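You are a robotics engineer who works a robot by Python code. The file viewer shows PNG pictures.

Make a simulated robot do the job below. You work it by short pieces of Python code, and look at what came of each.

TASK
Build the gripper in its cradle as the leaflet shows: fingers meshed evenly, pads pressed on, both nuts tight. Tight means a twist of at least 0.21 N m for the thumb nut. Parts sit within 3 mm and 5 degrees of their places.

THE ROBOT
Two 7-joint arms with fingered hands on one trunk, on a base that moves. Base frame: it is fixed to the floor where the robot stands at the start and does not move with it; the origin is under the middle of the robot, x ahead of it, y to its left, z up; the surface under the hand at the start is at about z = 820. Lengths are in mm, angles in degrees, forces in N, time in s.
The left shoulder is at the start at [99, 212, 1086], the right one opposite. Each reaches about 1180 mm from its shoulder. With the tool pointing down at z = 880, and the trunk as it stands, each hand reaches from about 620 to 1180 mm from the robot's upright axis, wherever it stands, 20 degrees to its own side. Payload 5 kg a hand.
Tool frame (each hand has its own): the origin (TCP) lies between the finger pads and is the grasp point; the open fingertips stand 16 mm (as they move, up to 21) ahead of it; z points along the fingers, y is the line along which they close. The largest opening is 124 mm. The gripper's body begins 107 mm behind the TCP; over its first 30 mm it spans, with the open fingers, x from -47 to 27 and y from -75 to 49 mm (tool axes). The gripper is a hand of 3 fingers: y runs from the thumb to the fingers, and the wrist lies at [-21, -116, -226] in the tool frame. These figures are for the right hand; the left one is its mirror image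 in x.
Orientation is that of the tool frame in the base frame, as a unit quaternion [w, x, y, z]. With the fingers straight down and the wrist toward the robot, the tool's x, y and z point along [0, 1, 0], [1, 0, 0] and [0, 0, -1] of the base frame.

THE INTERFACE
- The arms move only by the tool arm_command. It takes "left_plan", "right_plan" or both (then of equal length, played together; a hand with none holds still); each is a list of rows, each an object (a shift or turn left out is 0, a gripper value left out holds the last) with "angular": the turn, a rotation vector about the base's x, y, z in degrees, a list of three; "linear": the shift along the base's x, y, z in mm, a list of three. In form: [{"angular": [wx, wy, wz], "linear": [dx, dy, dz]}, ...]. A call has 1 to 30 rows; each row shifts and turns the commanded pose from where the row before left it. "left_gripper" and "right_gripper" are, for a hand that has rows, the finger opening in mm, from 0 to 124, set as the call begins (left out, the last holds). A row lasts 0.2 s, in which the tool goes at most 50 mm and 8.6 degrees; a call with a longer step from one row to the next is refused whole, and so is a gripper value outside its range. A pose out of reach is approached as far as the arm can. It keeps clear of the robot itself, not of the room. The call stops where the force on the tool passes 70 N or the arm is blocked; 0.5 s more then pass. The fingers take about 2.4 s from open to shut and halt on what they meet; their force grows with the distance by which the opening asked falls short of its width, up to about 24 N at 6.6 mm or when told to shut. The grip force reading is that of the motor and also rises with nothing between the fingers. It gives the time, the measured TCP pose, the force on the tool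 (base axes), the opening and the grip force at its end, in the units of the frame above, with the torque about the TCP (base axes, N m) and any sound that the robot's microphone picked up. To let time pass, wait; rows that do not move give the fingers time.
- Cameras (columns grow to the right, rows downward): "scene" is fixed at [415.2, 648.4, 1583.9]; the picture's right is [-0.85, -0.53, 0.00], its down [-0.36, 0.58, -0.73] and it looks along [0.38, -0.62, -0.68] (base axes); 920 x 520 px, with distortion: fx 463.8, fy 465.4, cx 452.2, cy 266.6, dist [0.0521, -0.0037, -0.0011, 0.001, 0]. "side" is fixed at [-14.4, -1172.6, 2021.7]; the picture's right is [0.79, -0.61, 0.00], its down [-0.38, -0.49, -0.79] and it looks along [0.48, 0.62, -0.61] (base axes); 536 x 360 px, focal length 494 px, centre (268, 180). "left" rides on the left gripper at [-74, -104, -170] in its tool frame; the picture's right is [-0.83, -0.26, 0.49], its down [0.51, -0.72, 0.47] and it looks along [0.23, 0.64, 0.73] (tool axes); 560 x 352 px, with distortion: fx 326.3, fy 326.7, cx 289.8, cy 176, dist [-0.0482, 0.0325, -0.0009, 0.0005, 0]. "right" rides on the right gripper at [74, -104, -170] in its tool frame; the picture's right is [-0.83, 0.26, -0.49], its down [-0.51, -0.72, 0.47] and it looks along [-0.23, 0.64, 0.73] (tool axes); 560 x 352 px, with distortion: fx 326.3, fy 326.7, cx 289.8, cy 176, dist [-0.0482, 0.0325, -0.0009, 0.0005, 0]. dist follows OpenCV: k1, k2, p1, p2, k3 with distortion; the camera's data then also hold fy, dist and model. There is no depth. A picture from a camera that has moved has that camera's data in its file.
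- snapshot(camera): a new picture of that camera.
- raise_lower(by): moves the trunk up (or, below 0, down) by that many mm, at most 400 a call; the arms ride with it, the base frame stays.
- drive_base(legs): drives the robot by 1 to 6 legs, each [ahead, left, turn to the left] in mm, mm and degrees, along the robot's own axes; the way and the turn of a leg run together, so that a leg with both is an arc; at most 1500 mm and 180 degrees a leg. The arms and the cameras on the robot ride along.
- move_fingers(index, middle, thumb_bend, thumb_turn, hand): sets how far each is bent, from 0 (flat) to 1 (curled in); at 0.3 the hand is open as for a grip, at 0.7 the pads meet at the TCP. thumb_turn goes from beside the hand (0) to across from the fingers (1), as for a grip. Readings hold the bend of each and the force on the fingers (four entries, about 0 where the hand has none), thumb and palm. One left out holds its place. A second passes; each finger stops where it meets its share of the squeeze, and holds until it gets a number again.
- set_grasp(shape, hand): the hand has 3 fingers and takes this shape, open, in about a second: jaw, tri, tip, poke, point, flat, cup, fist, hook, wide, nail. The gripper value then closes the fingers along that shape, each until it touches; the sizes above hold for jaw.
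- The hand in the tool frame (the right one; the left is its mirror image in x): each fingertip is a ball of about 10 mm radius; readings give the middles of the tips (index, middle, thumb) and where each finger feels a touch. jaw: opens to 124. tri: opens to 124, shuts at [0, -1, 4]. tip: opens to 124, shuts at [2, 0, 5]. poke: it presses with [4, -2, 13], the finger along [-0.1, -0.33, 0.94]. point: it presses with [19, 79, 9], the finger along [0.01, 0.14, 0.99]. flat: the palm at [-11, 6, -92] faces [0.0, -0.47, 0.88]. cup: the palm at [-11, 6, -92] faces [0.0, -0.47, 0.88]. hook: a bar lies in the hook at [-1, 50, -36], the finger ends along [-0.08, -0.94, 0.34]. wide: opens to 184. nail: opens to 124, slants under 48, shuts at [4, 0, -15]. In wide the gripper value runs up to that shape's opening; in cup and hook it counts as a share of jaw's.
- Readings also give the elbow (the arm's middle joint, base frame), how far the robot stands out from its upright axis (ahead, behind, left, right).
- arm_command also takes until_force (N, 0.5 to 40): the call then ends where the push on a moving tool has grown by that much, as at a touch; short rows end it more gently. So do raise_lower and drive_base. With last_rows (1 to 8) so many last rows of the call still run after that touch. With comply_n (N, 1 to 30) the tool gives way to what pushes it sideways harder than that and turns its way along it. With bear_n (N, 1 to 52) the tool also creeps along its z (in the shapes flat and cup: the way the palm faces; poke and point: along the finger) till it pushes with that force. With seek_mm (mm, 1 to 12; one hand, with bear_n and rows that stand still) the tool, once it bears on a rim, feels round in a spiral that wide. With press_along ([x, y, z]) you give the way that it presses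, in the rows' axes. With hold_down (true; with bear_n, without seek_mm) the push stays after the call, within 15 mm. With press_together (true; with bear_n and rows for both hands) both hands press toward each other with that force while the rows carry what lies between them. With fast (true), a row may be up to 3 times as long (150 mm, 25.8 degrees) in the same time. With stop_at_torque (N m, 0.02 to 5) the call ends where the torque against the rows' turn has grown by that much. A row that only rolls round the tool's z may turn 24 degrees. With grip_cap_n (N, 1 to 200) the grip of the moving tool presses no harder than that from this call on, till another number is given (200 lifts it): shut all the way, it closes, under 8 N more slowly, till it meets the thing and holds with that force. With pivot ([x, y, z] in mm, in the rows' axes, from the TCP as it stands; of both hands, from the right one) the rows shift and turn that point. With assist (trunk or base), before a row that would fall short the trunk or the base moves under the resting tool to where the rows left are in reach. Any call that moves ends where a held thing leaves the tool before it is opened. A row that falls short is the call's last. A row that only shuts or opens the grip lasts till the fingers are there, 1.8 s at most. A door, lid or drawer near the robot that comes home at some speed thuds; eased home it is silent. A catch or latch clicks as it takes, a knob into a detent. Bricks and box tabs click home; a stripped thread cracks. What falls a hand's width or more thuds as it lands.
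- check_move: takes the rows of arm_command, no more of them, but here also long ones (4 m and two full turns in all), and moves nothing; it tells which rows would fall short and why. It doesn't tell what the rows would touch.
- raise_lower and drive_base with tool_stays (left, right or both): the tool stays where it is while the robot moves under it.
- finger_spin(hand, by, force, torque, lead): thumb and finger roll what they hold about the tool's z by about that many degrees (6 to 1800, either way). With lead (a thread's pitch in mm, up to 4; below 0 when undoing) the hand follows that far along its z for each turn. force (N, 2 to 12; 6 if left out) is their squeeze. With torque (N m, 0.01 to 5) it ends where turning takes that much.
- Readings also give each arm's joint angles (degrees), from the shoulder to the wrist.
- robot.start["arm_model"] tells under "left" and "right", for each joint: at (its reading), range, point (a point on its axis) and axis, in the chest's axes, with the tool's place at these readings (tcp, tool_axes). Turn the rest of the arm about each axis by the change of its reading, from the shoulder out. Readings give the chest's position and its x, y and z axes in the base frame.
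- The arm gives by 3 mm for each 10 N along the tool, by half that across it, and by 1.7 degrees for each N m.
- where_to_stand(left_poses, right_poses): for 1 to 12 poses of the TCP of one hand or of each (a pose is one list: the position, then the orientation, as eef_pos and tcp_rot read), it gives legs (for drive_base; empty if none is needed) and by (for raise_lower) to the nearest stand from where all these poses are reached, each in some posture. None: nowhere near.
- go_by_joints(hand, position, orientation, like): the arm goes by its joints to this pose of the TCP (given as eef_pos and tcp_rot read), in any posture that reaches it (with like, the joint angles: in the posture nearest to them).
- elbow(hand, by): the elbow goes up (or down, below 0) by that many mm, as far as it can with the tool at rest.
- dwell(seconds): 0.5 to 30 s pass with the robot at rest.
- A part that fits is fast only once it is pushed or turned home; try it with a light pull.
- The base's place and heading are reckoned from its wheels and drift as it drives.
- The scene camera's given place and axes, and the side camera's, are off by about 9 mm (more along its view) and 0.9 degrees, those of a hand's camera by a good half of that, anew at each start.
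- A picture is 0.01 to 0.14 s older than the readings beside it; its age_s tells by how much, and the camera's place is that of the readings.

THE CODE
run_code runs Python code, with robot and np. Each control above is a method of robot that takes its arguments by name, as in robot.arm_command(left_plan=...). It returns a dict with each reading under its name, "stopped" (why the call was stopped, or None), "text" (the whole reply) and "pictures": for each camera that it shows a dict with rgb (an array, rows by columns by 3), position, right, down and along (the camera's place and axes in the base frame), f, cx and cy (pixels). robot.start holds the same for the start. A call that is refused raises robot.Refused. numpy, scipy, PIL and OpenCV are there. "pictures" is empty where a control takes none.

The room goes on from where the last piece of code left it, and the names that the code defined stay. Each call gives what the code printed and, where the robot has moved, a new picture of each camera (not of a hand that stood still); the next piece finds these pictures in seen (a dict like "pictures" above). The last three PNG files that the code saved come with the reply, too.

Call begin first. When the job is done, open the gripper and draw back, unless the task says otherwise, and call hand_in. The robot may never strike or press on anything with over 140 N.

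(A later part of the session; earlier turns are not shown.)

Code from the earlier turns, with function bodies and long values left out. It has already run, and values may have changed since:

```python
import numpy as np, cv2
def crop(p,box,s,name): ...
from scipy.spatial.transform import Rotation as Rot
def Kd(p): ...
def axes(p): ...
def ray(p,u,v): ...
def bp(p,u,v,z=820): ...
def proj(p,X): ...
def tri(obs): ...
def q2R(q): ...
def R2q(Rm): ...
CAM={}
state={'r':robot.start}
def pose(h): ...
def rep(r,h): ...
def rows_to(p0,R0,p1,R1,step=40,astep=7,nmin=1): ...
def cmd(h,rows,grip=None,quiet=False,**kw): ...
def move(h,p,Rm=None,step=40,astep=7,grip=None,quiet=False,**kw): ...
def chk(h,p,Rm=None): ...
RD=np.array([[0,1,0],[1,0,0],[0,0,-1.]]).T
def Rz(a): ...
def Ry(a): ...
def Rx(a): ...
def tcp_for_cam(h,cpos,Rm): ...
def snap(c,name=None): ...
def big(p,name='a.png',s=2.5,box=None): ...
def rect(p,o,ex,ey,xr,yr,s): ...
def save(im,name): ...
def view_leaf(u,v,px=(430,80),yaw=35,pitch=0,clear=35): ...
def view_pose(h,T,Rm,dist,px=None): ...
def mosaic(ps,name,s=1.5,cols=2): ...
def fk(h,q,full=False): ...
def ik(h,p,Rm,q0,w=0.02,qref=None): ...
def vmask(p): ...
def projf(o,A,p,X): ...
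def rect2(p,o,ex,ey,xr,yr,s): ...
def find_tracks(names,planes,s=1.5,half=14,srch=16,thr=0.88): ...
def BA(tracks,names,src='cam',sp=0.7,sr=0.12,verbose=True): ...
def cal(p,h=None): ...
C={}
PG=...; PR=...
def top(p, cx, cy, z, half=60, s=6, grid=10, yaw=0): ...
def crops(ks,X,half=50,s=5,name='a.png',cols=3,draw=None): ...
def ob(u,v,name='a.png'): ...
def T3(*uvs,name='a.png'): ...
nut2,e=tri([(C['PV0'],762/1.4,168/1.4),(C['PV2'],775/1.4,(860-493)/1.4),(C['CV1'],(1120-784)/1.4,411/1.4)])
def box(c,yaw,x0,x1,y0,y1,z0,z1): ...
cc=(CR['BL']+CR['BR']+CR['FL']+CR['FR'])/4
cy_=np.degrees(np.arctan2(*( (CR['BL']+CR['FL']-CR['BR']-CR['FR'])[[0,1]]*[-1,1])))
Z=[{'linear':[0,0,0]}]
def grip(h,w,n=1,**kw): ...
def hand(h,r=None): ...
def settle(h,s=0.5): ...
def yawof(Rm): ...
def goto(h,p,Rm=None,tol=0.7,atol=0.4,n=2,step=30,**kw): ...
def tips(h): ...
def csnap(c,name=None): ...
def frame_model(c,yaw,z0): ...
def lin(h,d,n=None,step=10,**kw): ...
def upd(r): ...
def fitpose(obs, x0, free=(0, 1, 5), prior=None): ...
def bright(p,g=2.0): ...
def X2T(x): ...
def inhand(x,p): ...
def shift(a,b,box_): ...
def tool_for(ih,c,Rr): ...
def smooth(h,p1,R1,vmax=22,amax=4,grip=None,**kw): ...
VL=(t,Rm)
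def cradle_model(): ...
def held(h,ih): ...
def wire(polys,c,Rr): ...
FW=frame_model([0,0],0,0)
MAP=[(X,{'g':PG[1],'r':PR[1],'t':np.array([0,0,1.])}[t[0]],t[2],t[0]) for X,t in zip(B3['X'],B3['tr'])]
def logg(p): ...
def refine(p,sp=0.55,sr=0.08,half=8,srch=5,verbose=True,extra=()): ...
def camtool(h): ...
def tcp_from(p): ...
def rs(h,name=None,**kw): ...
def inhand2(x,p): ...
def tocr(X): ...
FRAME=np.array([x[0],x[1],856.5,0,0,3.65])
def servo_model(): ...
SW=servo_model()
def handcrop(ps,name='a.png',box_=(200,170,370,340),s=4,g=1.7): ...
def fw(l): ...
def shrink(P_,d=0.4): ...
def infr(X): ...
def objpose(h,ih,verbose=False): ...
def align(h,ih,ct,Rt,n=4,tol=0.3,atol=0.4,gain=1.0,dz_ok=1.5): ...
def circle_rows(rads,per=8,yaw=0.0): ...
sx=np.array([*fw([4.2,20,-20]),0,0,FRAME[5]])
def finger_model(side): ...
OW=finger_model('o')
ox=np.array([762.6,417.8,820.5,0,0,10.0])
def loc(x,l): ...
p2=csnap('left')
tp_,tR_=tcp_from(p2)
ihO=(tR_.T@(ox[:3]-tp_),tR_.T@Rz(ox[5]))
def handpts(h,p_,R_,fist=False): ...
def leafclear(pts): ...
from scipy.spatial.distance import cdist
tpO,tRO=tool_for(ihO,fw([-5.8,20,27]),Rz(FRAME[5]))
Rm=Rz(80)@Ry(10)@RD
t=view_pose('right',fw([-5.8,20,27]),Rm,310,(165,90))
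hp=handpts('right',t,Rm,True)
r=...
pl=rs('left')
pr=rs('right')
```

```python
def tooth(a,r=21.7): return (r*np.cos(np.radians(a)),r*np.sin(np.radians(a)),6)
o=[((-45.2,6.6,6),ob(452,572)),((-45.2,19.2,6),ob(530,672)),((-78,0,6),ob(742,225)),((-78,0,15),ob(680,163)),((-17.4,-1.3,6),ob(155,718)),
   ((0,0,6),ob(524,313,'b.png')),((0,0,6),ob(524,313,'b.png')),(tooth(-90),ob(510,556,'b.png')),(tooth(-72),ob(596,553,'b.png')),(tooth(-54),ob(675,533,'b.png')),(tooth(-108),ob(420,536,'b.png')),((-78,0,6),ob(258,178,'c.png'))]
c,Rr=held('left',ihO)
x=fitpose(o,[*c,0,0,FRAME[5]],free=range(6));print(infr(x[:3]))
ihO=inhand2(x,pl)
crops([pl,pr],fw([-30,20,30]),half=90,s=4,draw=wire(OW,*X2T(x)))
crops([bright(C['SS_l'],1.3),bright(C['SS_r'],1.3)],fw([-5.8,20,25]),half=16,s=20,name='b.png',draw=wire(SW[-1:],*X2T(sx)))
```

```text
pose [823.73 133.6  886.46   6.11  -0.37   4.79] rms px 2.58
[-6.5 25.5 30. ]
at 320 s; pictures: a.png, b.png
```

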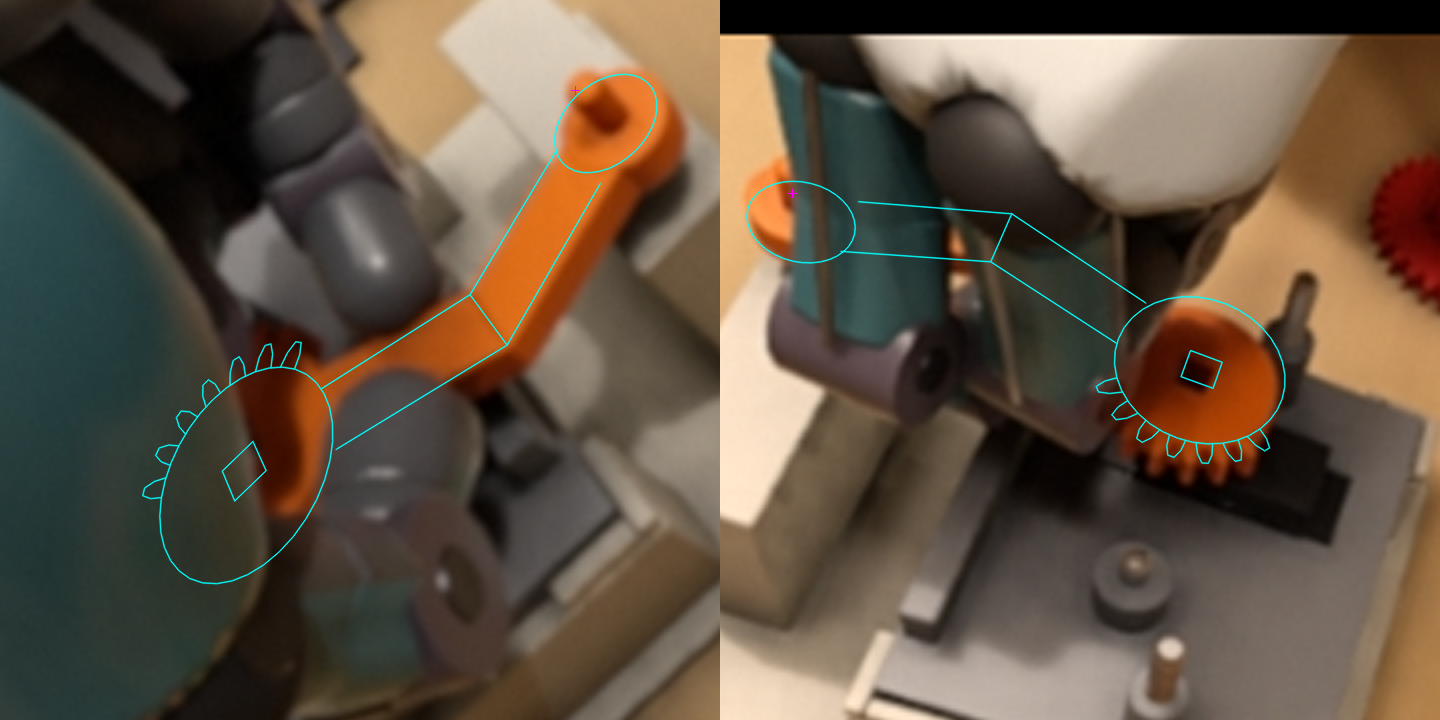

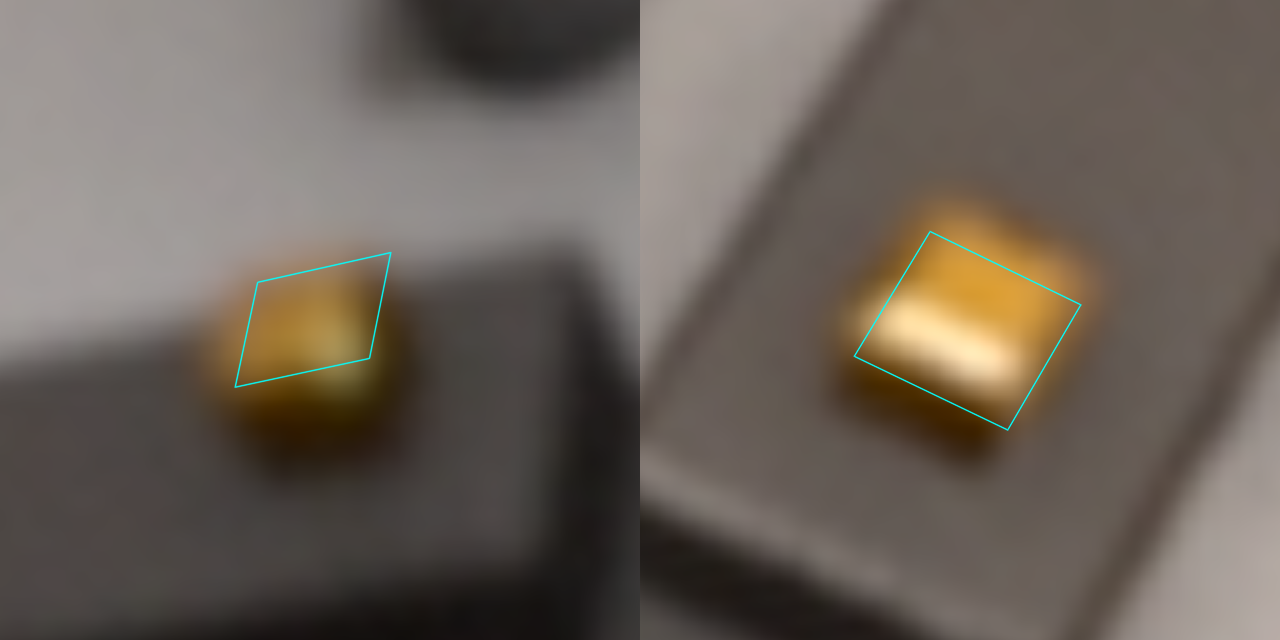

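```python
blk=box(cc,cy_,-94.6,-73.2,-35.8,35.8,824,873.5)
ST=blk+cradle_model()+box(cc,cy_,-48,48,42,60,824,None or 856.3)+box(cc,cy_,-48,48,-60,-42,824,856.3)
pl0=csnap('left')
crops([pl0,pl],fw([-70,20,10]),half=100,s=4,draw=ST+wire(FW,*X2T(FRAME))+[[nut2]])
print(tcp_from(pl0)[0],pose('left')[0],fk('left',state['r']['left_joint angles'])[0])
for l,(p,u,v) in o: print(l,proj(p,loc(x,l))[0]-[u,v])
```

```text
[796.8 134.  881.4] [796.6 134.6 881.9] [796.9 135.9 881.5]
(-45.2, 6.6, 6) [-0.1  0.1]
(-45.2, 19.2, 6) [-0.6  0.2]
(-78, 0, 6) [-2.7  0.4]
(-78, 0, 15) [-2.2  0. ]
(-17.4, -1.3, 6) [-0.3  5.3]
(0, 0, 6) [ 1.7 -1.2]
(0, 0, 6) [ 1.7 -1.2]
(np.float64(1.3287417770748782e-15), np.float64(-21.7), 6) [-4.6 -1.9]
(np.float64(6.705668777936359), np.float64(-20.63792640360483), 6) [-4.1  0.1]
(np.float64(12.754939974746666), np.float64(-17.555668777936358), 6) [-3.1  1.3]
(np.float64(-6.705668777936357), np.float64(-20.637926403604833), 6) [-4.2 -4. ]
(-78, 0, 6) [1.6 4.6]
at 320 s; pictures: a.png
```

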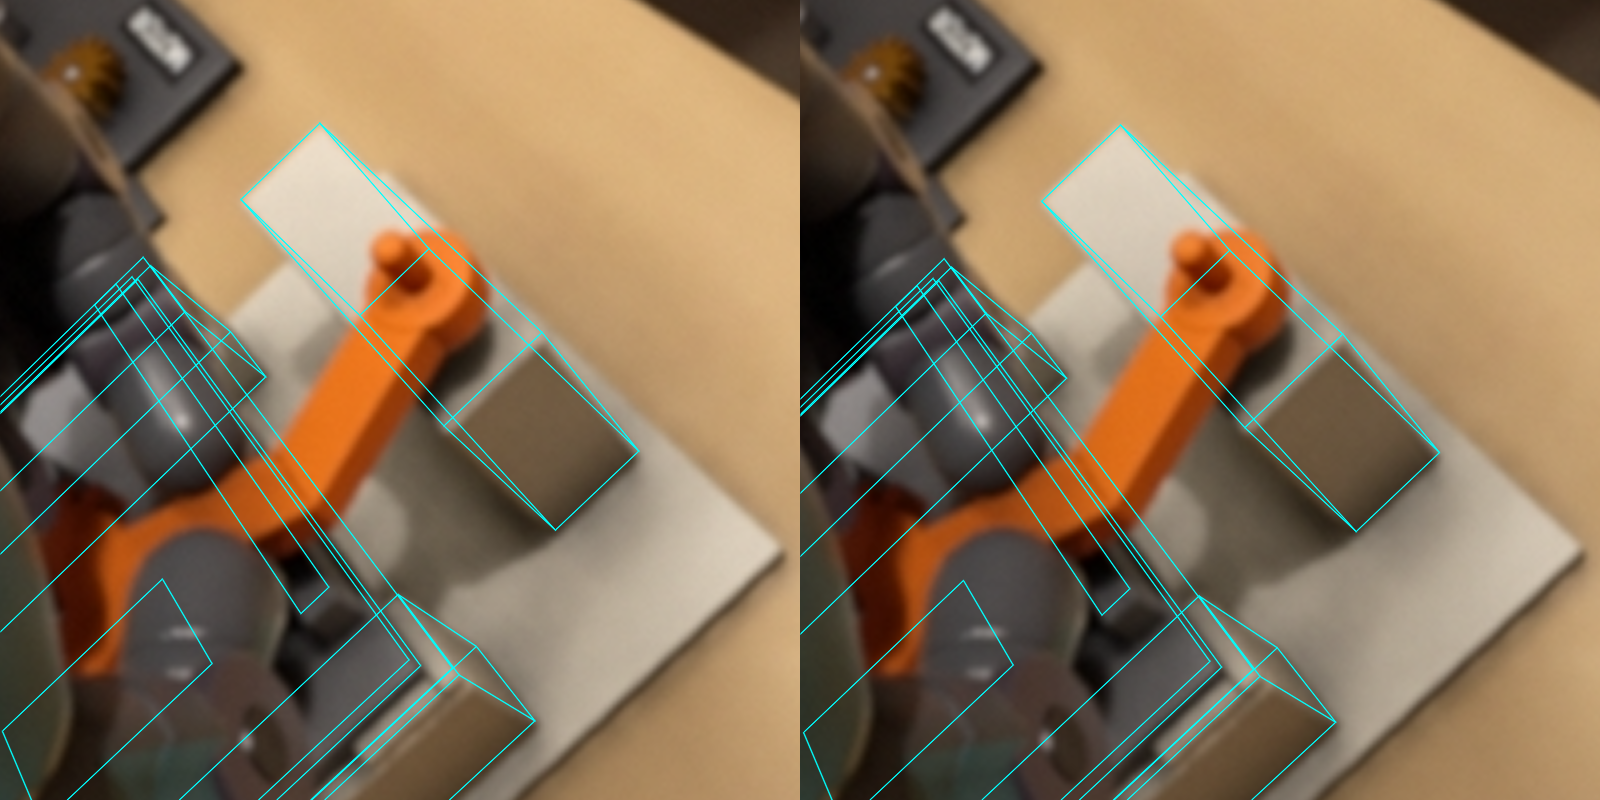

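```python
o=o[:7]+[(tooth(-72),o[7][1]),(tooth(-54),o[8][1]),(tooth(-36),o[9][1]),(tooth(-90),o[10][1]),o[11]]
x=fitpose(o,[*c,0,0,FRAME[5]],free=range(6));print(infr(x[:3]))
for l,(p,u,v) in o: print(np.array(l),proj(p,loc(x,l))[0]-[u,v])
ihO=inhand2(x,pl)
SH,e=T3((300,325),(968,318),name='b.png');print(infr(SH),e)
crops([pl,pr],fw([-30,20,30]),half=90,s=4,draw=wire(OW,*X2T(x)))
```

```text
pose [822.52 130.46 887.33   1.86  -0.22   1.09] rms px 0.58
[-7.9 22.4 30.8]
[-45.2   6.6   6. ] [ 0.4 -1.2]
[-45.2  19.2   6. ] [-0.2  0.5]
[-78   0   6] [-0.3 -0.3]
[-78   0  15] [ 0.6 -0.2]
[-17.4  -1.3   6. ] [-0.8  1.5]
[0 0 6] [-0.7 -0.1]
[0 0 6] [-0.7 -0.1]
[  6.7 -20.6   6. ] [-0.3  0.1]
[ 12.8 -17.6   6. ] [0.3 0.4]
[ 17.6 -12.8   6. ] [0.6 0. ]
[  0.  -21.7   6. ] [-0.6 -0.3]
[-78   0   6] [0.7 0.2]
[-5.3 20.2 25. ] [0.0, 0.0]
at 320 s; pictures: a.png
```

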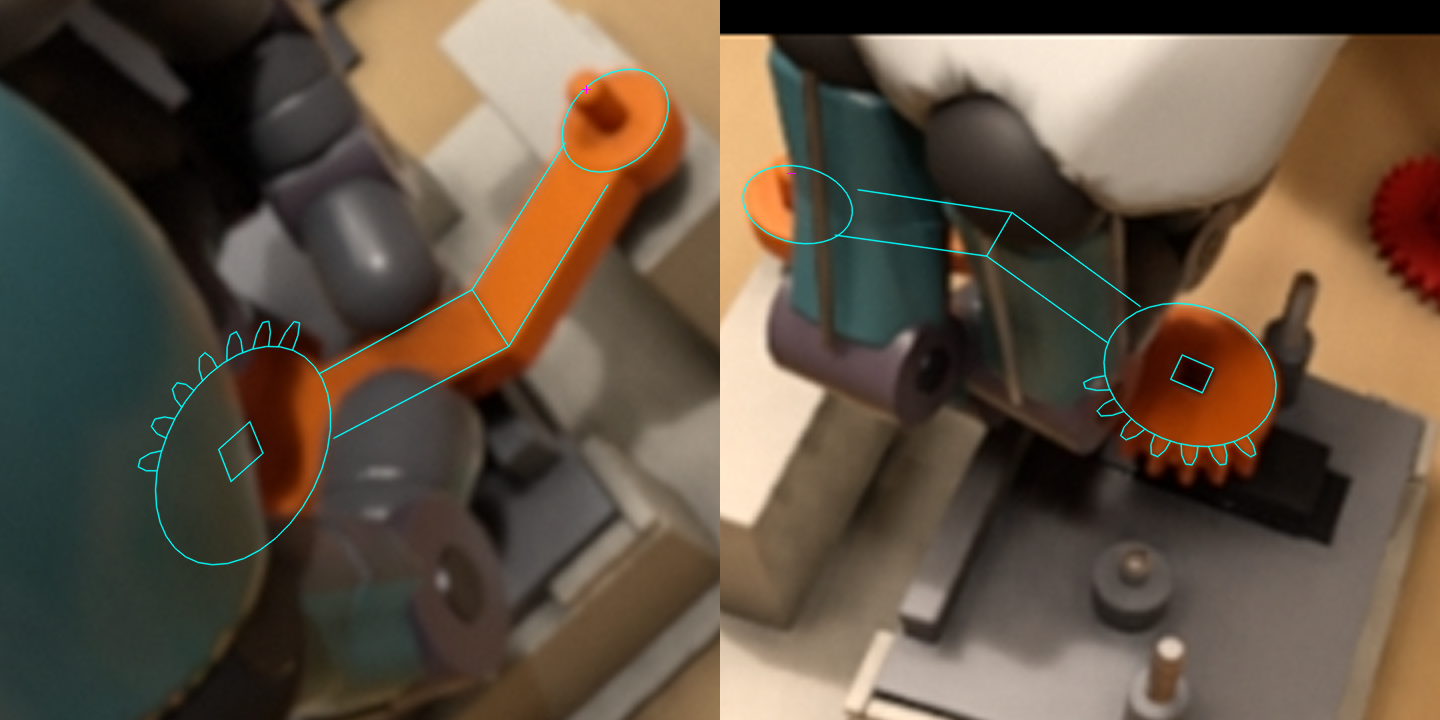

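```python
def track(p_ref,uv_ref,p_new,uv0,half=12):
    A=logg(p_ref).mean(2);B=logg(p_new).mean(2)
    T=cv2.getRectSubPix(A,(2*half+1,2*half+1),(float(uv_ref[0]),float(uv_ref[1])))
    M=np.array([[1,0,uv0[0]-half],[0,1,uv0[1]-half]],np.float32)
    try: cc_,M=cv2.findTransformECC(T,B,M,cv2.MOTION_TRANSLATION,(3,200,1e-6),None,1)
    except cv2.error: return np.array(uv0),0
    return M[:,2]+half,cc_
def step(h,c,d,rv=(0,0,0),k=None,**kw):
    d=np.array(d,float);rv=np.array(rv,float)
    k=k or int(max(2,np.ceil(np.linalg.norm(d)/3),np.ceil(np.linalg.norm(rv)/2)))
    r=cmd(h,[{'linear':(d/k).tolist(),'angular':(rv/k).tolist()}]*k+Z,pivot=(np.array(c)-pose(h)[0]).tolist(),quiet=True,**kw)
    if r['stopped']: print(r['stopped'])
    settle(h);return r
refO=(pr,proj(pr,loc(x,(0,0,6)))[0])
def hubpos(h,oc,ih,ref,zl=6,half=6):
    ph=rs(h,verbose=False);po=rs(oc,verbose=False);tp,tR=tcp_from(ph)
    c=tp+tR@ih[0];Rr=tR@ih[1];X=c+Rr@[0,0,zl]
    uv,q=track(ref[0],ref[1],po,proj(po,X)[0],half)
    X2=bp(po,*uv,X[2])
    with np.printoptions(precision=2): print('own',infr(c),'seen',infr(X2-Rr@[0,0,zl]),'q',round(q,3),'rot',Rot.from_matrix(Rz(-FRAME[5])@Rr).as_rotvec(degrees=True),'F',np.array(state['r'][h+'_force']))
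    return X2-Rr@[0,0,zl],Rr,ph,po
tgt=fw([-5.4,20.2,27.5])
c,Rr=X2T(x)
step('left',c,tgt-c,Rot.from_matrix(Rz(FRAME[5])@Rx(0.6)@Rr.T).as_rotvec(degrees=True))
c,Rr,pl,pr=hubpos('left','right',ihO,refO)
crops([bright(pr,1.5)],fw([-5,15,28]),half=35,s=11,draw=wire(OW,c,Rr)+[[SH]])
```

```text
own [-6.6  21.85 29.24] seen [-5.29 19.69 29.24] q 0.989 rot [ 0.65  0.04 -0.05] F [-0.1  0.6  0.3]
at 322 s; pictures: scene, left, side, a.png
```

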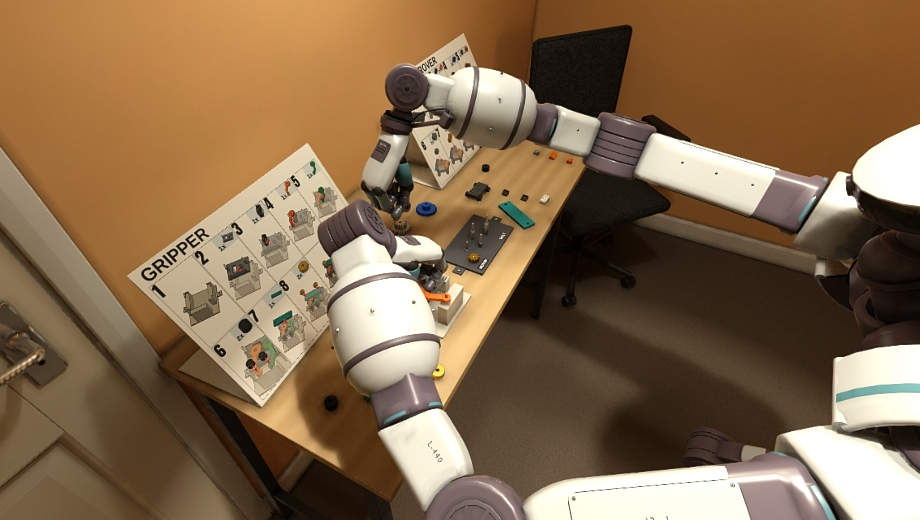

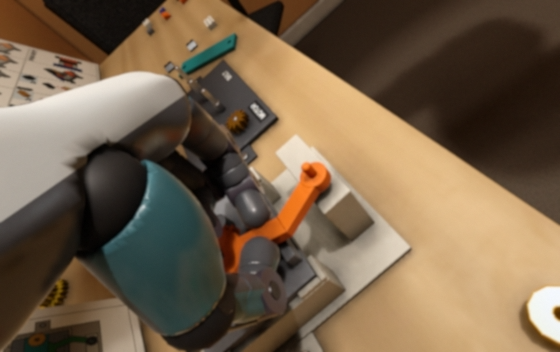

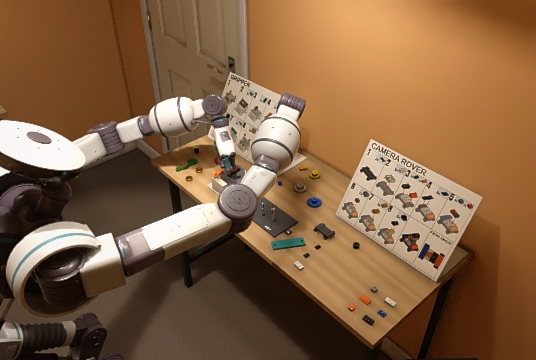

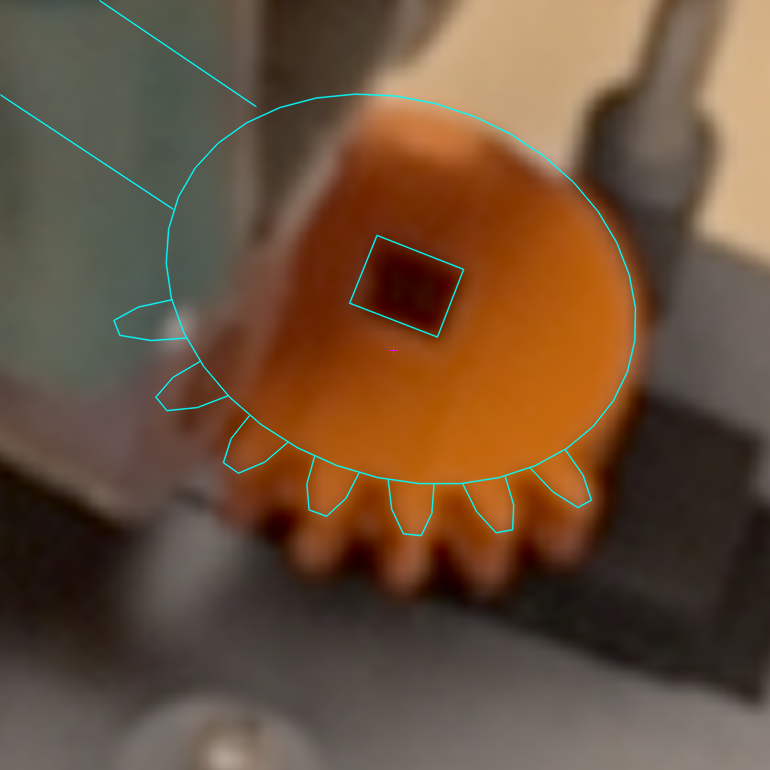

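```python
C['LO_ref']=o[0][1][0];pref=C['LO_ref']
def addmap(name,pts):
    p=C[name]
    for u,v,z in pts:
        X=bp(p,u,v,z);MAP.append((X,np.array([0,0,1.]),[(name,u,v)],'g'))
def crw(l): return np.array([cc[0],cc[1],0])+Rz(cy_)@np.array(l,float)
pts=[]
for l in [(-73.2,-35.8,873.5),(-94.6,-35.8,873.5),(-73.2,35.8,873.5),(-94.6,35.8,873.5),(-48.4,60,859.5),(-48,60,824)]:
    u=proj(pref,crw(l))[0];pts.append((u[0],u[1],l[2]))
pts+=[(403,242,823),(268,124,825),(247,116,826.5),(222,41,825),(223,54,824),(195,26,828),(179,50,828),(548,297,831.5),(214,68,825),(316,349,822)]
addmap('LO_ref',pts)
im=cv2.resize(pref['rgb'],None,fx=2,fy=2)
for u,v,z in pts: cv2.circle(im,(int(u*2),int(v*2)),8,(0,255,255),1)
save(im,'a.png')
pl=rs('left');c,Rr,pl,pr=hubpos('left','right',ihO,refO)
```

```text
refine left 22 pts med 0.35 [ 0.93 -2.46 -0.51 -0.   -0.03 -0.04]
own [-5.55 20.82 28.47] seen [-5.33 20.2  28.47] q 0.988 rot [ 0.74  0.01 -0.01] F [-0.1  0.6  0.3]
at 322 s; pictures: a.png
```

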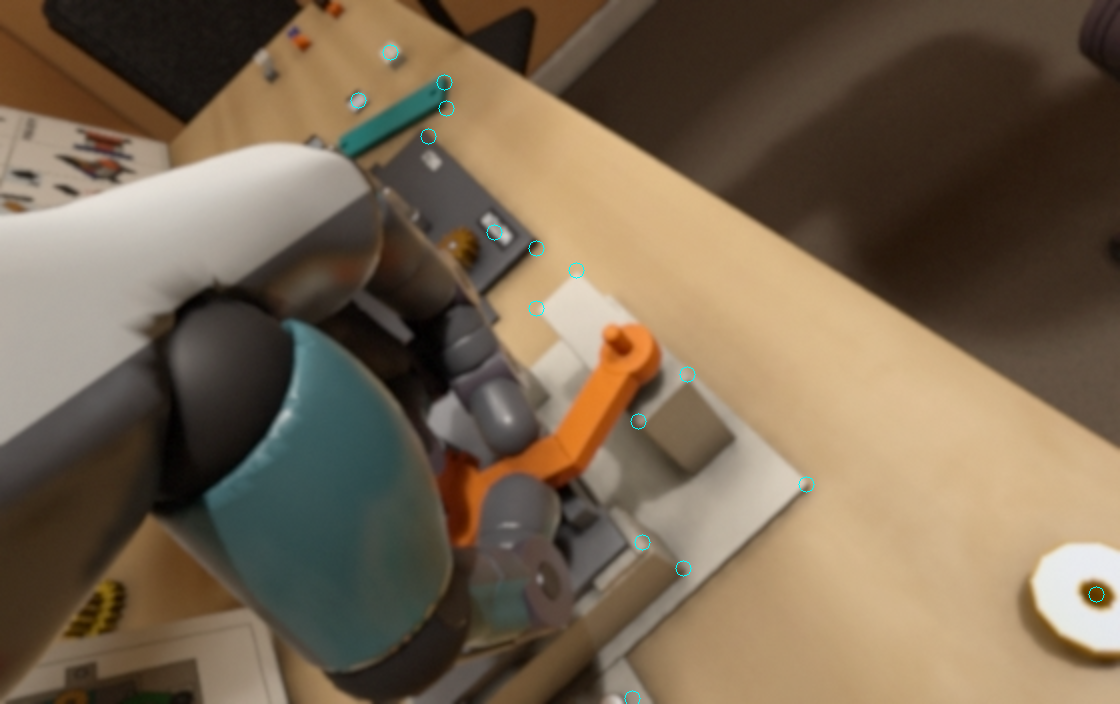

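```python
def slipL(p_ref,p): return shift(p_ref,p,(298,158,326,186))[0]
ims=[]
for i in range(3):
    r=step('left',c,[0,-0.1 if i==0 else 0,-2.2],until_force=2)
    c,Rr,pl,pr=hubpos('left','right',ihO,refO);s_=slipL(pref,pl);print('tip shift px',s_,state['r']['left_finger forces'])
    ims.append(pr)
    if r['stopped'] or np.hypot(*s_)>1.5: break
crops([bright(q,1.5) for q in ims],fw([-5,15,25]),half=30,s=9)
```

```text
own [-5.66 19.49 25.88] seen [-5.87 22.63 25.88] q 0.916 rot [0.72 0.01 0.01] F [-0.7  1.1  0.2]
tip shift px [2.31, 2.1] [3.6, 0.0, 0.0, 0.0, 4.3, 0.0]
at 324 s; pictures: scene, side, a.png
```

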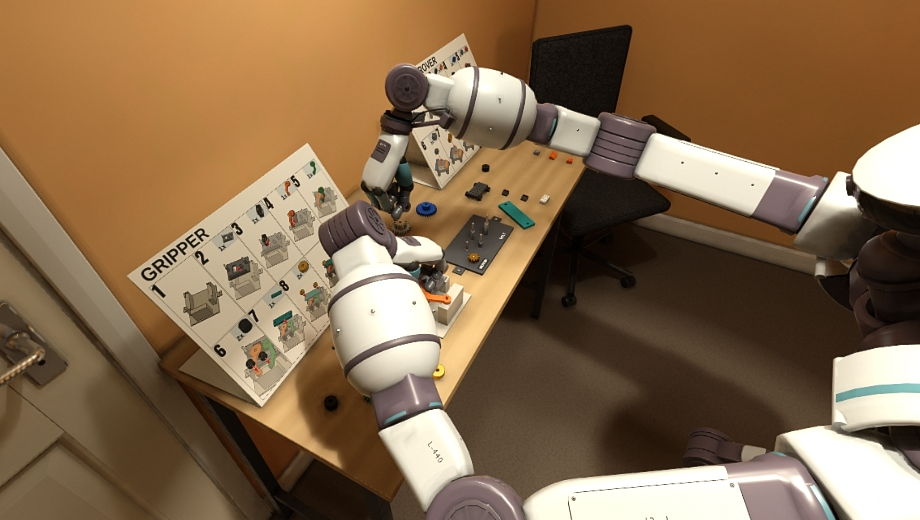

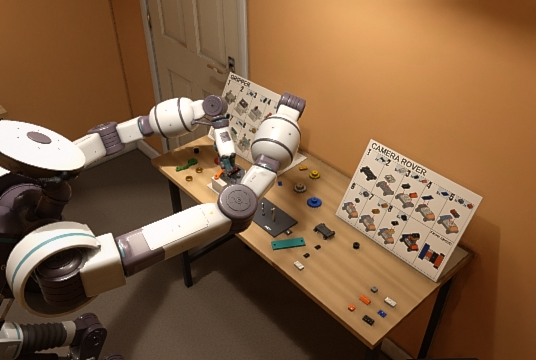

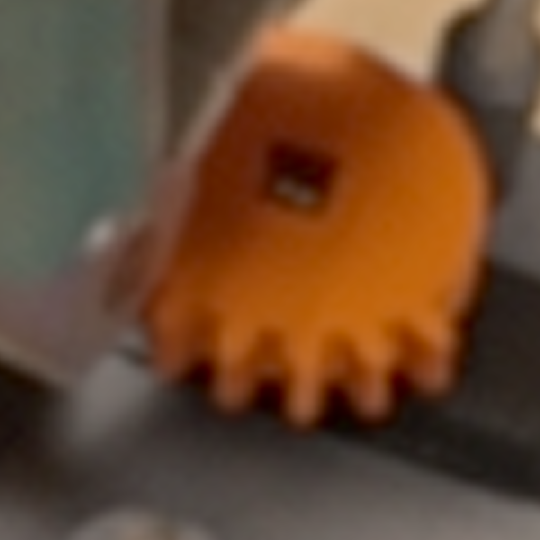

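```python
crops([bright(pl,1.2)],fw([-58,22,30]),half=60,s=8,name='a.png')
crops([bright(pr,1.8)],fw([-5,15,28]),half=30,s=16,name='b.png')
crops([bright(pr,1.2)],fw([-85,20,30]),half=25,s=10,name='c.png')
```

```text
at 324 s; pictures: a.png, b.png, c.png
```

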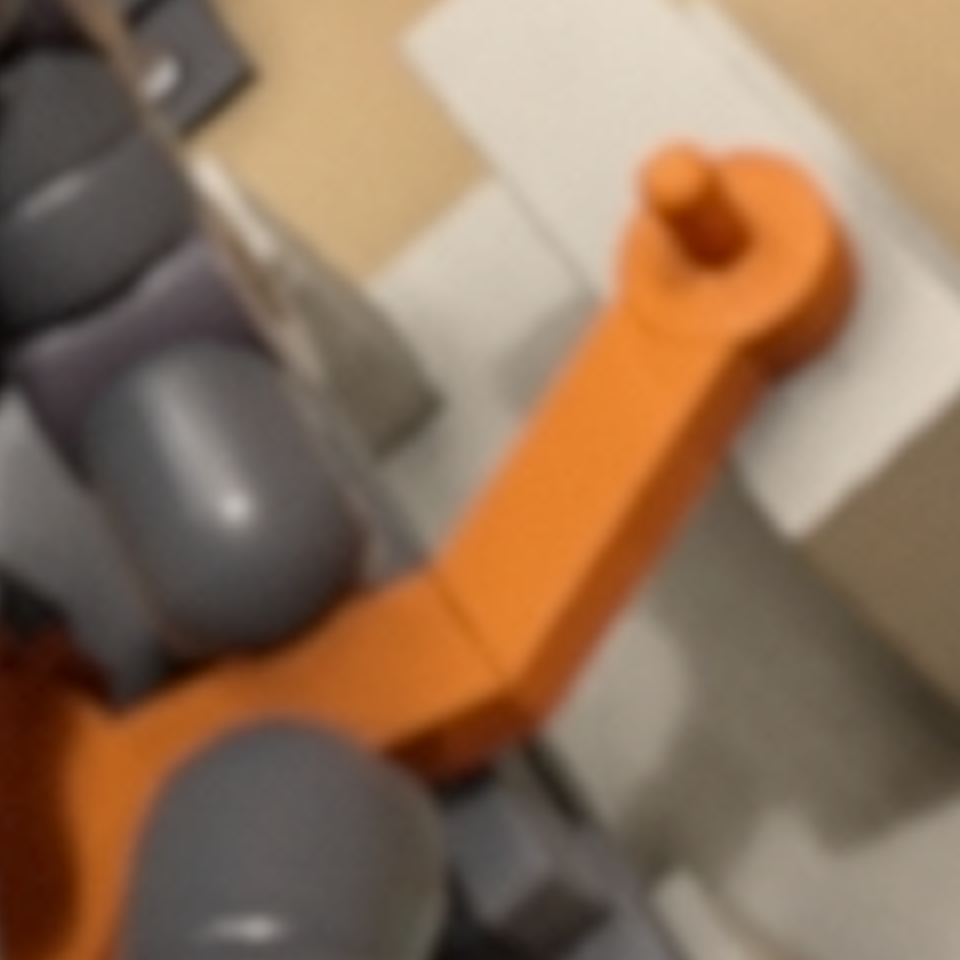

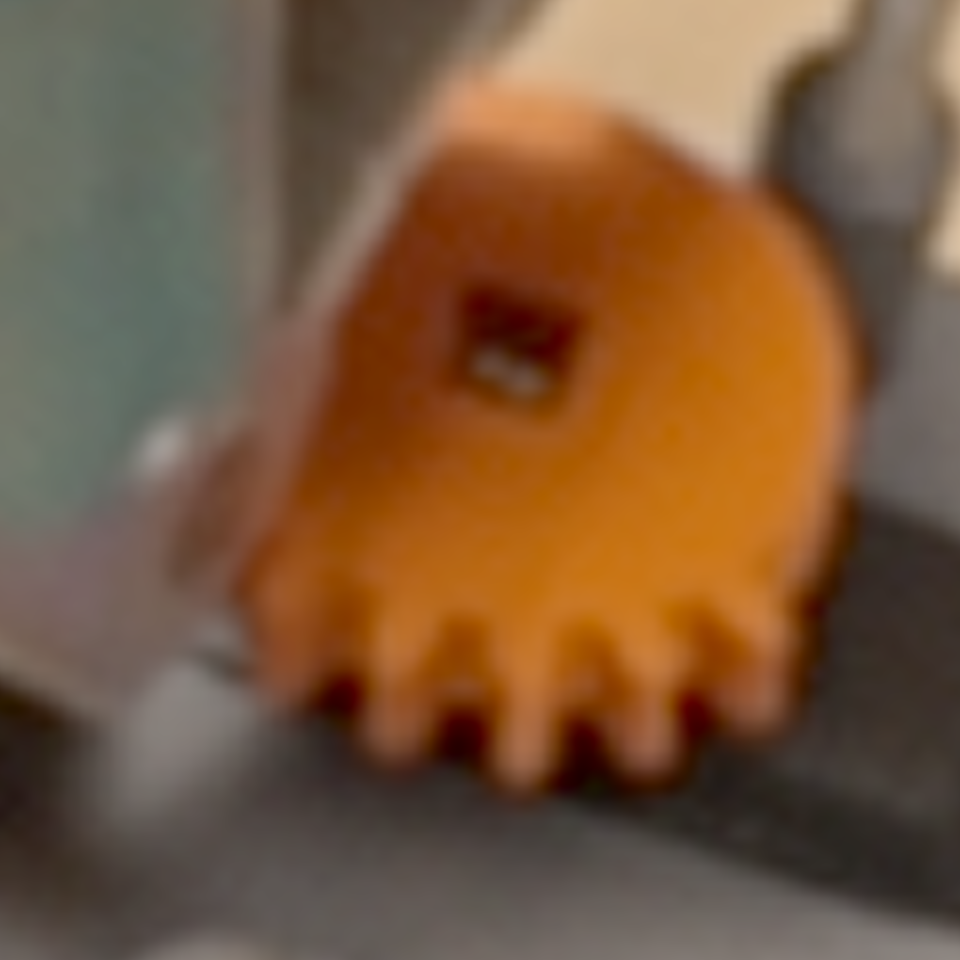

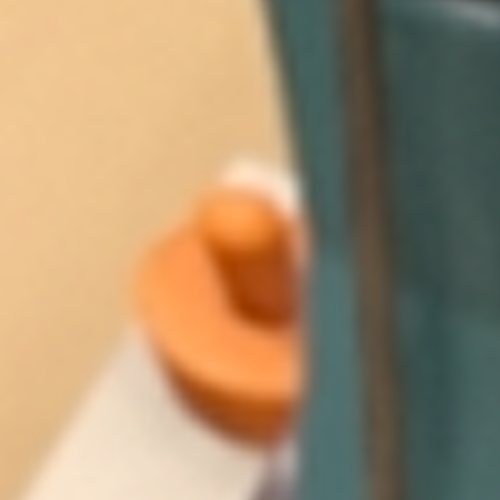

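```python
o=[((-45.2,6.6,6),ob(428,572)),((-45.2,19.2,6),ob(508,682)),((-78,0,6),ob(724,247)),((-78,0,15),ob(671,182)),((-17.4,-1.3,6),ob(122,716)),
   ((0,0,6),ob(517,350,'b.png')),((0,0,6),ob(517,350,'b.png')),(tooth(-90),ob(398,672,'b.png')),(tooth(-72),ob(528,692,'b.png')),(tooth(-54),ob(660,680,'b.png')),(tooth(-36),ob(770,640,'b.png')),((-78,0,6),ob(266,297,'c.png')),((-78,0,15),ob(238,216,'c.png'))]
x=fitpose(o,[*c,0,0,FRAME[5]],free=range(6));print(infr(x[:3]),infr(loc(x,(-78,0,0))))
for l,(p,u,v) in o: print(np.array(l),proj(p,loc(x,l))[0]-[u,v])
X,e=tri([ob(671,182),ob(238,216,'c.png')]);print('peg',infr(X),e)
X,e=tri([ob(724,247),ob(266,297,'c.png')]);print('disc',infr(X),e)
for z in (24,25,26,27,28): print(z,infr(bp(*ob(512,373,'b.png'),FRAME[2]+z)))
crops([bright(pr,1.8)],fw([-5,15,28]),half=30,s=16,name='b.png',draw=wire(OW,*X2T(x))+wire(box([0,0],0,-3.4,3.4,-3.4,3.4,0,6),*X2T(x)))
crops([bright(pl,1.2)],fw([-58,22,30]),half=60,s=8,name='a.png',draw=wire(OW+[[[-45.2,19.2,6],[-45.2,19.2,0],[-71,8.8,0]]],*X2T(x)))
```

```text
pose [825.61 128.01 884.23  -0.23  -4.5    4.82] rms px 0.55
[-5.  19.8 27.7] [-82.8  18.2  21.7]
[-45.2   6.6   6. ] [ 0.4 -0.4]
[-45.2  19.2   6. ] [ 0.1 -0.1]
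[-78   0   6] [-0.5 -0.3]
[-78   0  15] [ 0.5 -0.2]
[-17.4  -1.3   6. ] [-1.4  1.8]
[0 0 6] [-0.7 -0.1]
[0 0 6] [-0.7 -0.1]
[  0.  -21.7   6. ] [-0.6 -0.1]
[  6.7 -20.6   6. ] [-0.2  0.1]
[ 12.8 -17.6   6. ] [-0.2  0.2]
[ 17.6 -12.8   6. ] [ 0.  -0.1]
[-78   0   6] [0.2 0. ]
[-78   0  15] [0.4 0.2]
peg [-83.9  18.2  36.8] [0.3, 0.3]
disc [-83.4  18.4  27.3] [0.1, 0.1]
24 [-5.5 25.  24. ]
25 [-5.5 24.3 25. ]
26 [-5.4 23.6 26. ]
27 [-5.3 23.  27. ]
28 [-5.2 22.3 28. ]
at 324 s; pictures: b.png, a.png
```

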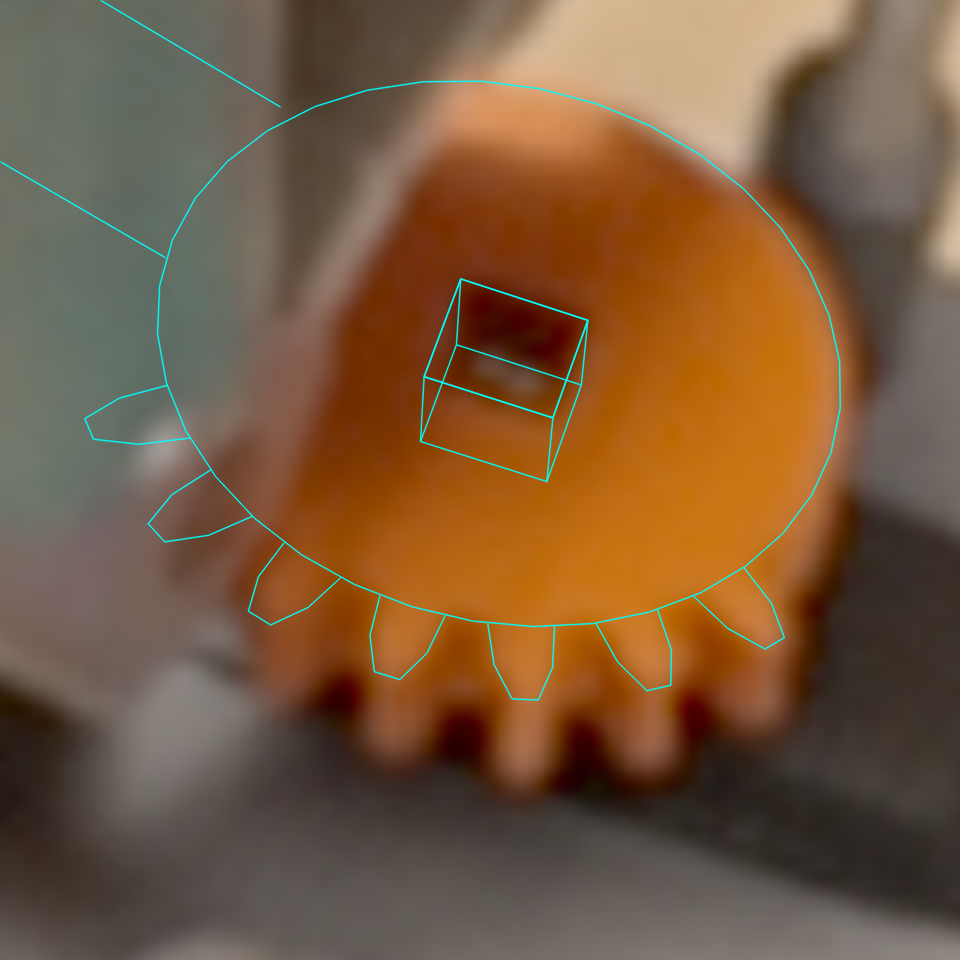

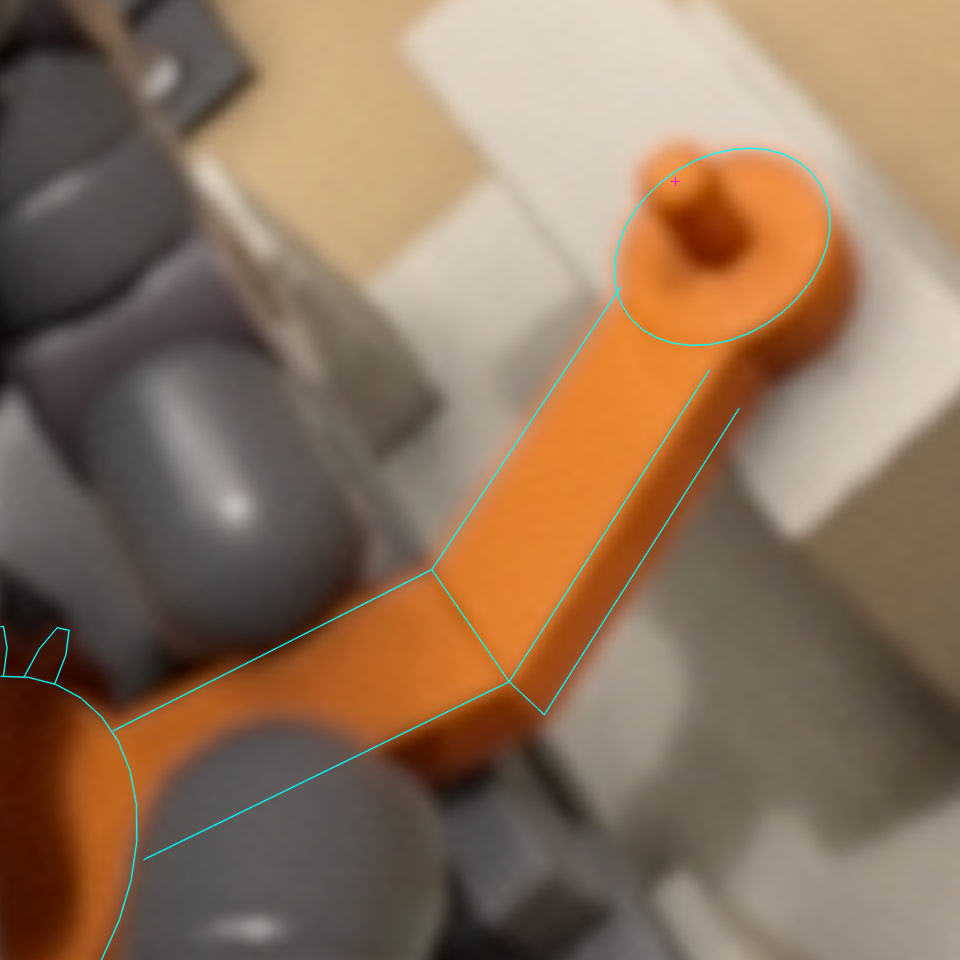

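```python
c,Rr=X2T(x);ihO=inhand2(x,pl);refO=(pr,proj(pr,loc(x,(0,0,6)))[0])
r=step('left',c,[-0.3,0.4,-1],[0,0,-1.1])
c,Rr,pl,pr=hubpos('left','right',ihO,refO);pa=pr
r=cmd('left',Z*4+circle_rows([0.7,1.1]),bear_n=2);hand('left')
settle('left');c,Rr,pl,pr=hubpos('left','right',ihO,refO)
crops([bright(q,1.5) for q in (pa,pr)],fw([-5,15,25]),half=32,s=10)
handcrop([pl],'b.png',box_=(200,140,370,310),g=1.3)
```

```text
own [-4.73 20.6  26.21] seen [-4.6  18.92 26.21] q 0.953 rot [-0.63 -4.43 -0.09] F [-0.7 -0.4  0. ]
t 329.5 stop None pos [798.9 131.1 872.5] F [-0.4 -0.7  1.5] T [0.0, -0.01, 0.05] w 7.5 gf 5.0 
nail w 7.5 gf 5.0 tips [[-6.1, 11.8, -15.0], [13.2, -2.8, -69.1], [-2.9, -15.7, -16.5]] ff [4.7, 0.1, 0.0, 0.0, 4.4, 0.0] bend [0.75, 1.0, 0.5, 1.0] {'left_touch': [[-2.8, 4.5, -10.0], None, [-3.0, -8.8, -12.3]]}
own [-5.04 20.2  22.86] seen [-4.91 19.16 22.86] q 0.892 rot [-0.64 -4.46 -0.08] F [-0.4  0.1  0.8]
at 330 s; pictures: scene, left, side, a.png, b.png
```

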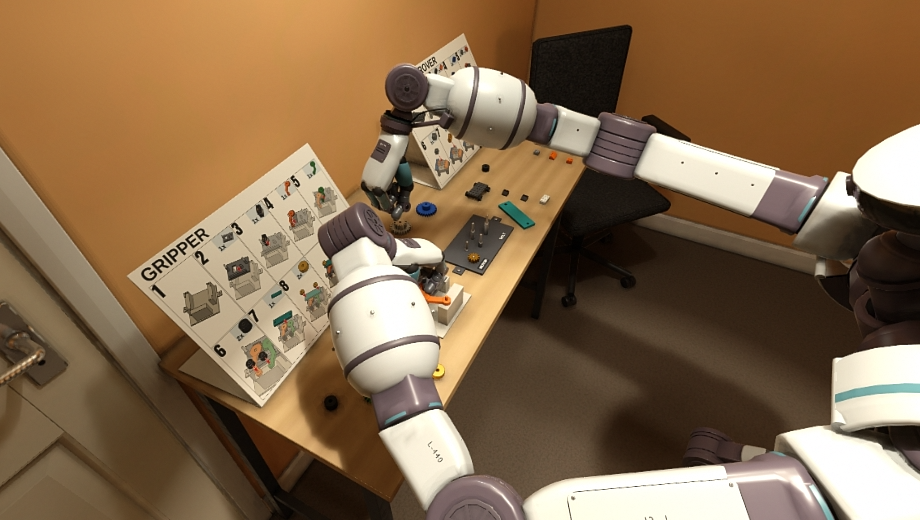

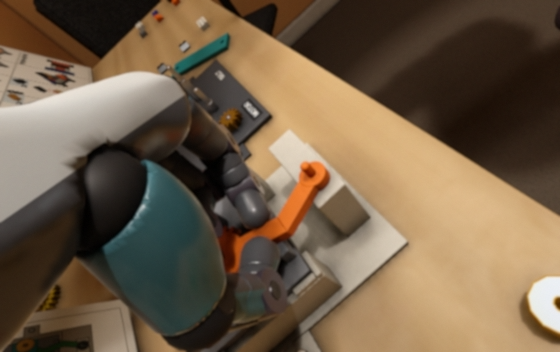

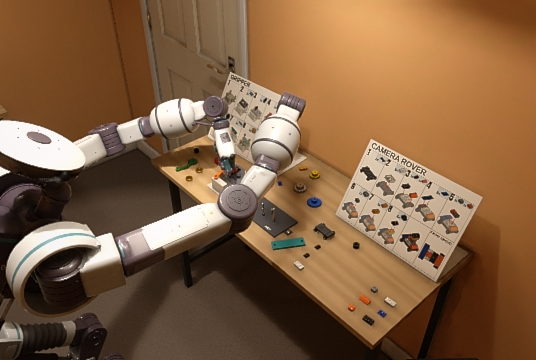

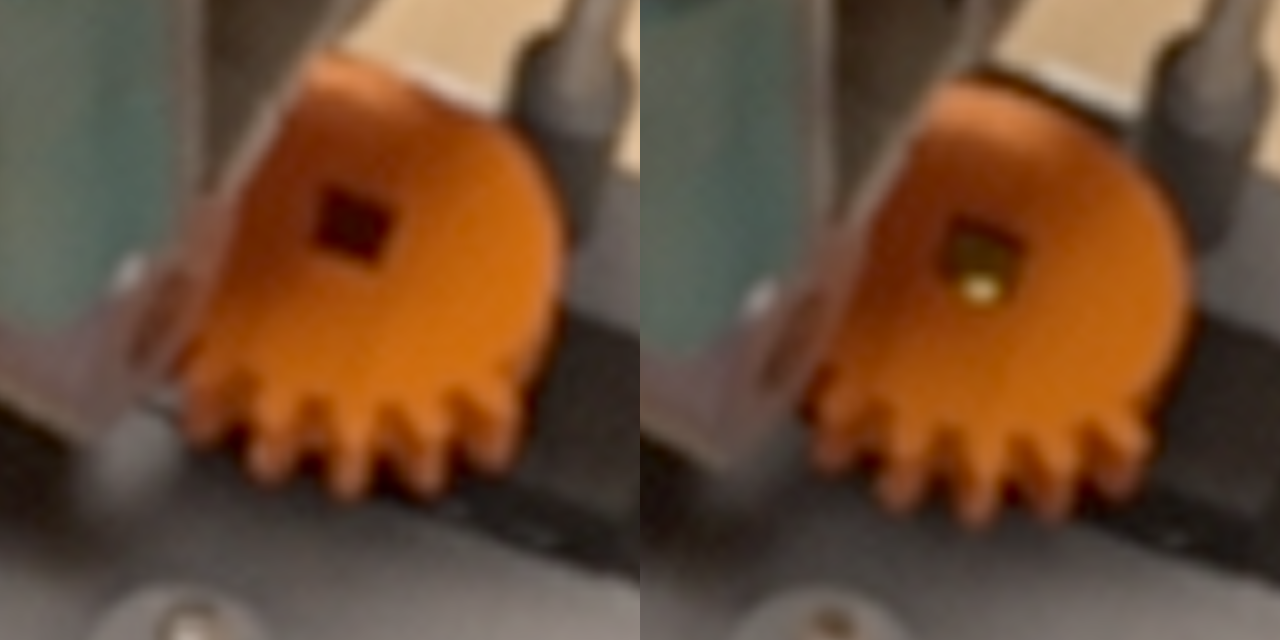

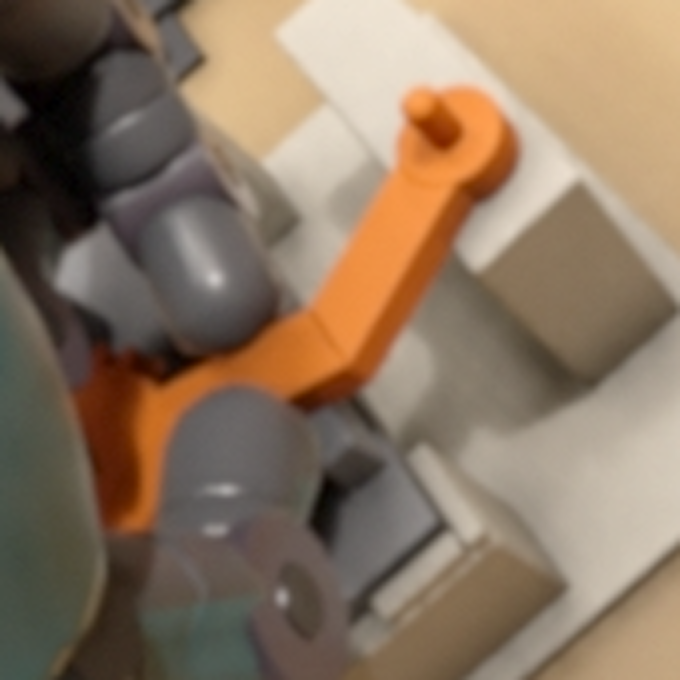

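```python
r=cmd('left',Z*8,bear_n=3);hand('left')
r=grip('left',20,n=2);hand('left')
r=lin('left',[0,0,55],step=6,until_force=4)
upd(robot.set_grasp(shape='fist',hand='left'))
r=smooth('left',*VL,vmax=25,amax=6);settle('left')
pl=rs('left','O_l');pr=rs('right','O_r')
xo=np.array([*fw([-5.4,20.2,18]),0,0,FRAME[5]])
crops([pl,pr],fw([-35,20,22]),half=70,s=6,draw=wire(OW,*X2T(xo)))
crops([pl,pr],fw([-35,20,22]),half=70,s=6,name='b.png')
```

```text
t 331.8 stop None pos [798.7 131.  872.1] F [0.5 0.3 3.4] T [-0.02, 0.04, 0.03] w 7.4 gf 5.7 
nail w 7.4 gf 5.7 tips [[-6.1, 11.8, -15.0], [13.2, -2.8, -69.1], [-2.9, -15.7, -16.5]] ff [5.2, 0.0, 0.1, 0.0, 5.6, 0.0] bend [0.75, 1.0, 0.5, 1.0] {'left_touch': [[-3.6, 3.6, -9.6], None, [-2.6, -8.1, -11.4]]}
nail w 23.7 gf 5.3 tips [[-4.5, 19.2, -15.4], [12.3, -3.8, -59.9], [-3.1, -20.3, -16.9]] ff [0.8, 0.0, 0.0, 0.0, 0.1, 0.0] bend [0.73, 0.95, 0.5, 1.0] {'left_touch': [[-7.5, 12.8, -5.6], None, None]}
t 334.3 stop stopped in row 2 (left hand): the held thing left the tool; the commanded pose is now the measured one pos [798.3 131.4 870.7] F [-0.9  0.5  0.4] T [-0.03, -0.01, -0.02] w 19.1 gf 0.2 
t 339.0 stop None pos [840.2 296.1 913.8] F [-0.2 -0.6 -0.3] T [-0.01, 0.01, -0.01] w 118.9 gf 0.0 
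refine left 79 pts med 0.31 [ 0.59  0.22  1.12  0.01 -0.12  0.08]
refine right 86 pts med 0.31 [ 0.38 -0.41  0.2   0.04 -0.03 -0.06]
at 340 s; pictures: scene, left, side, a.png, b.png
```

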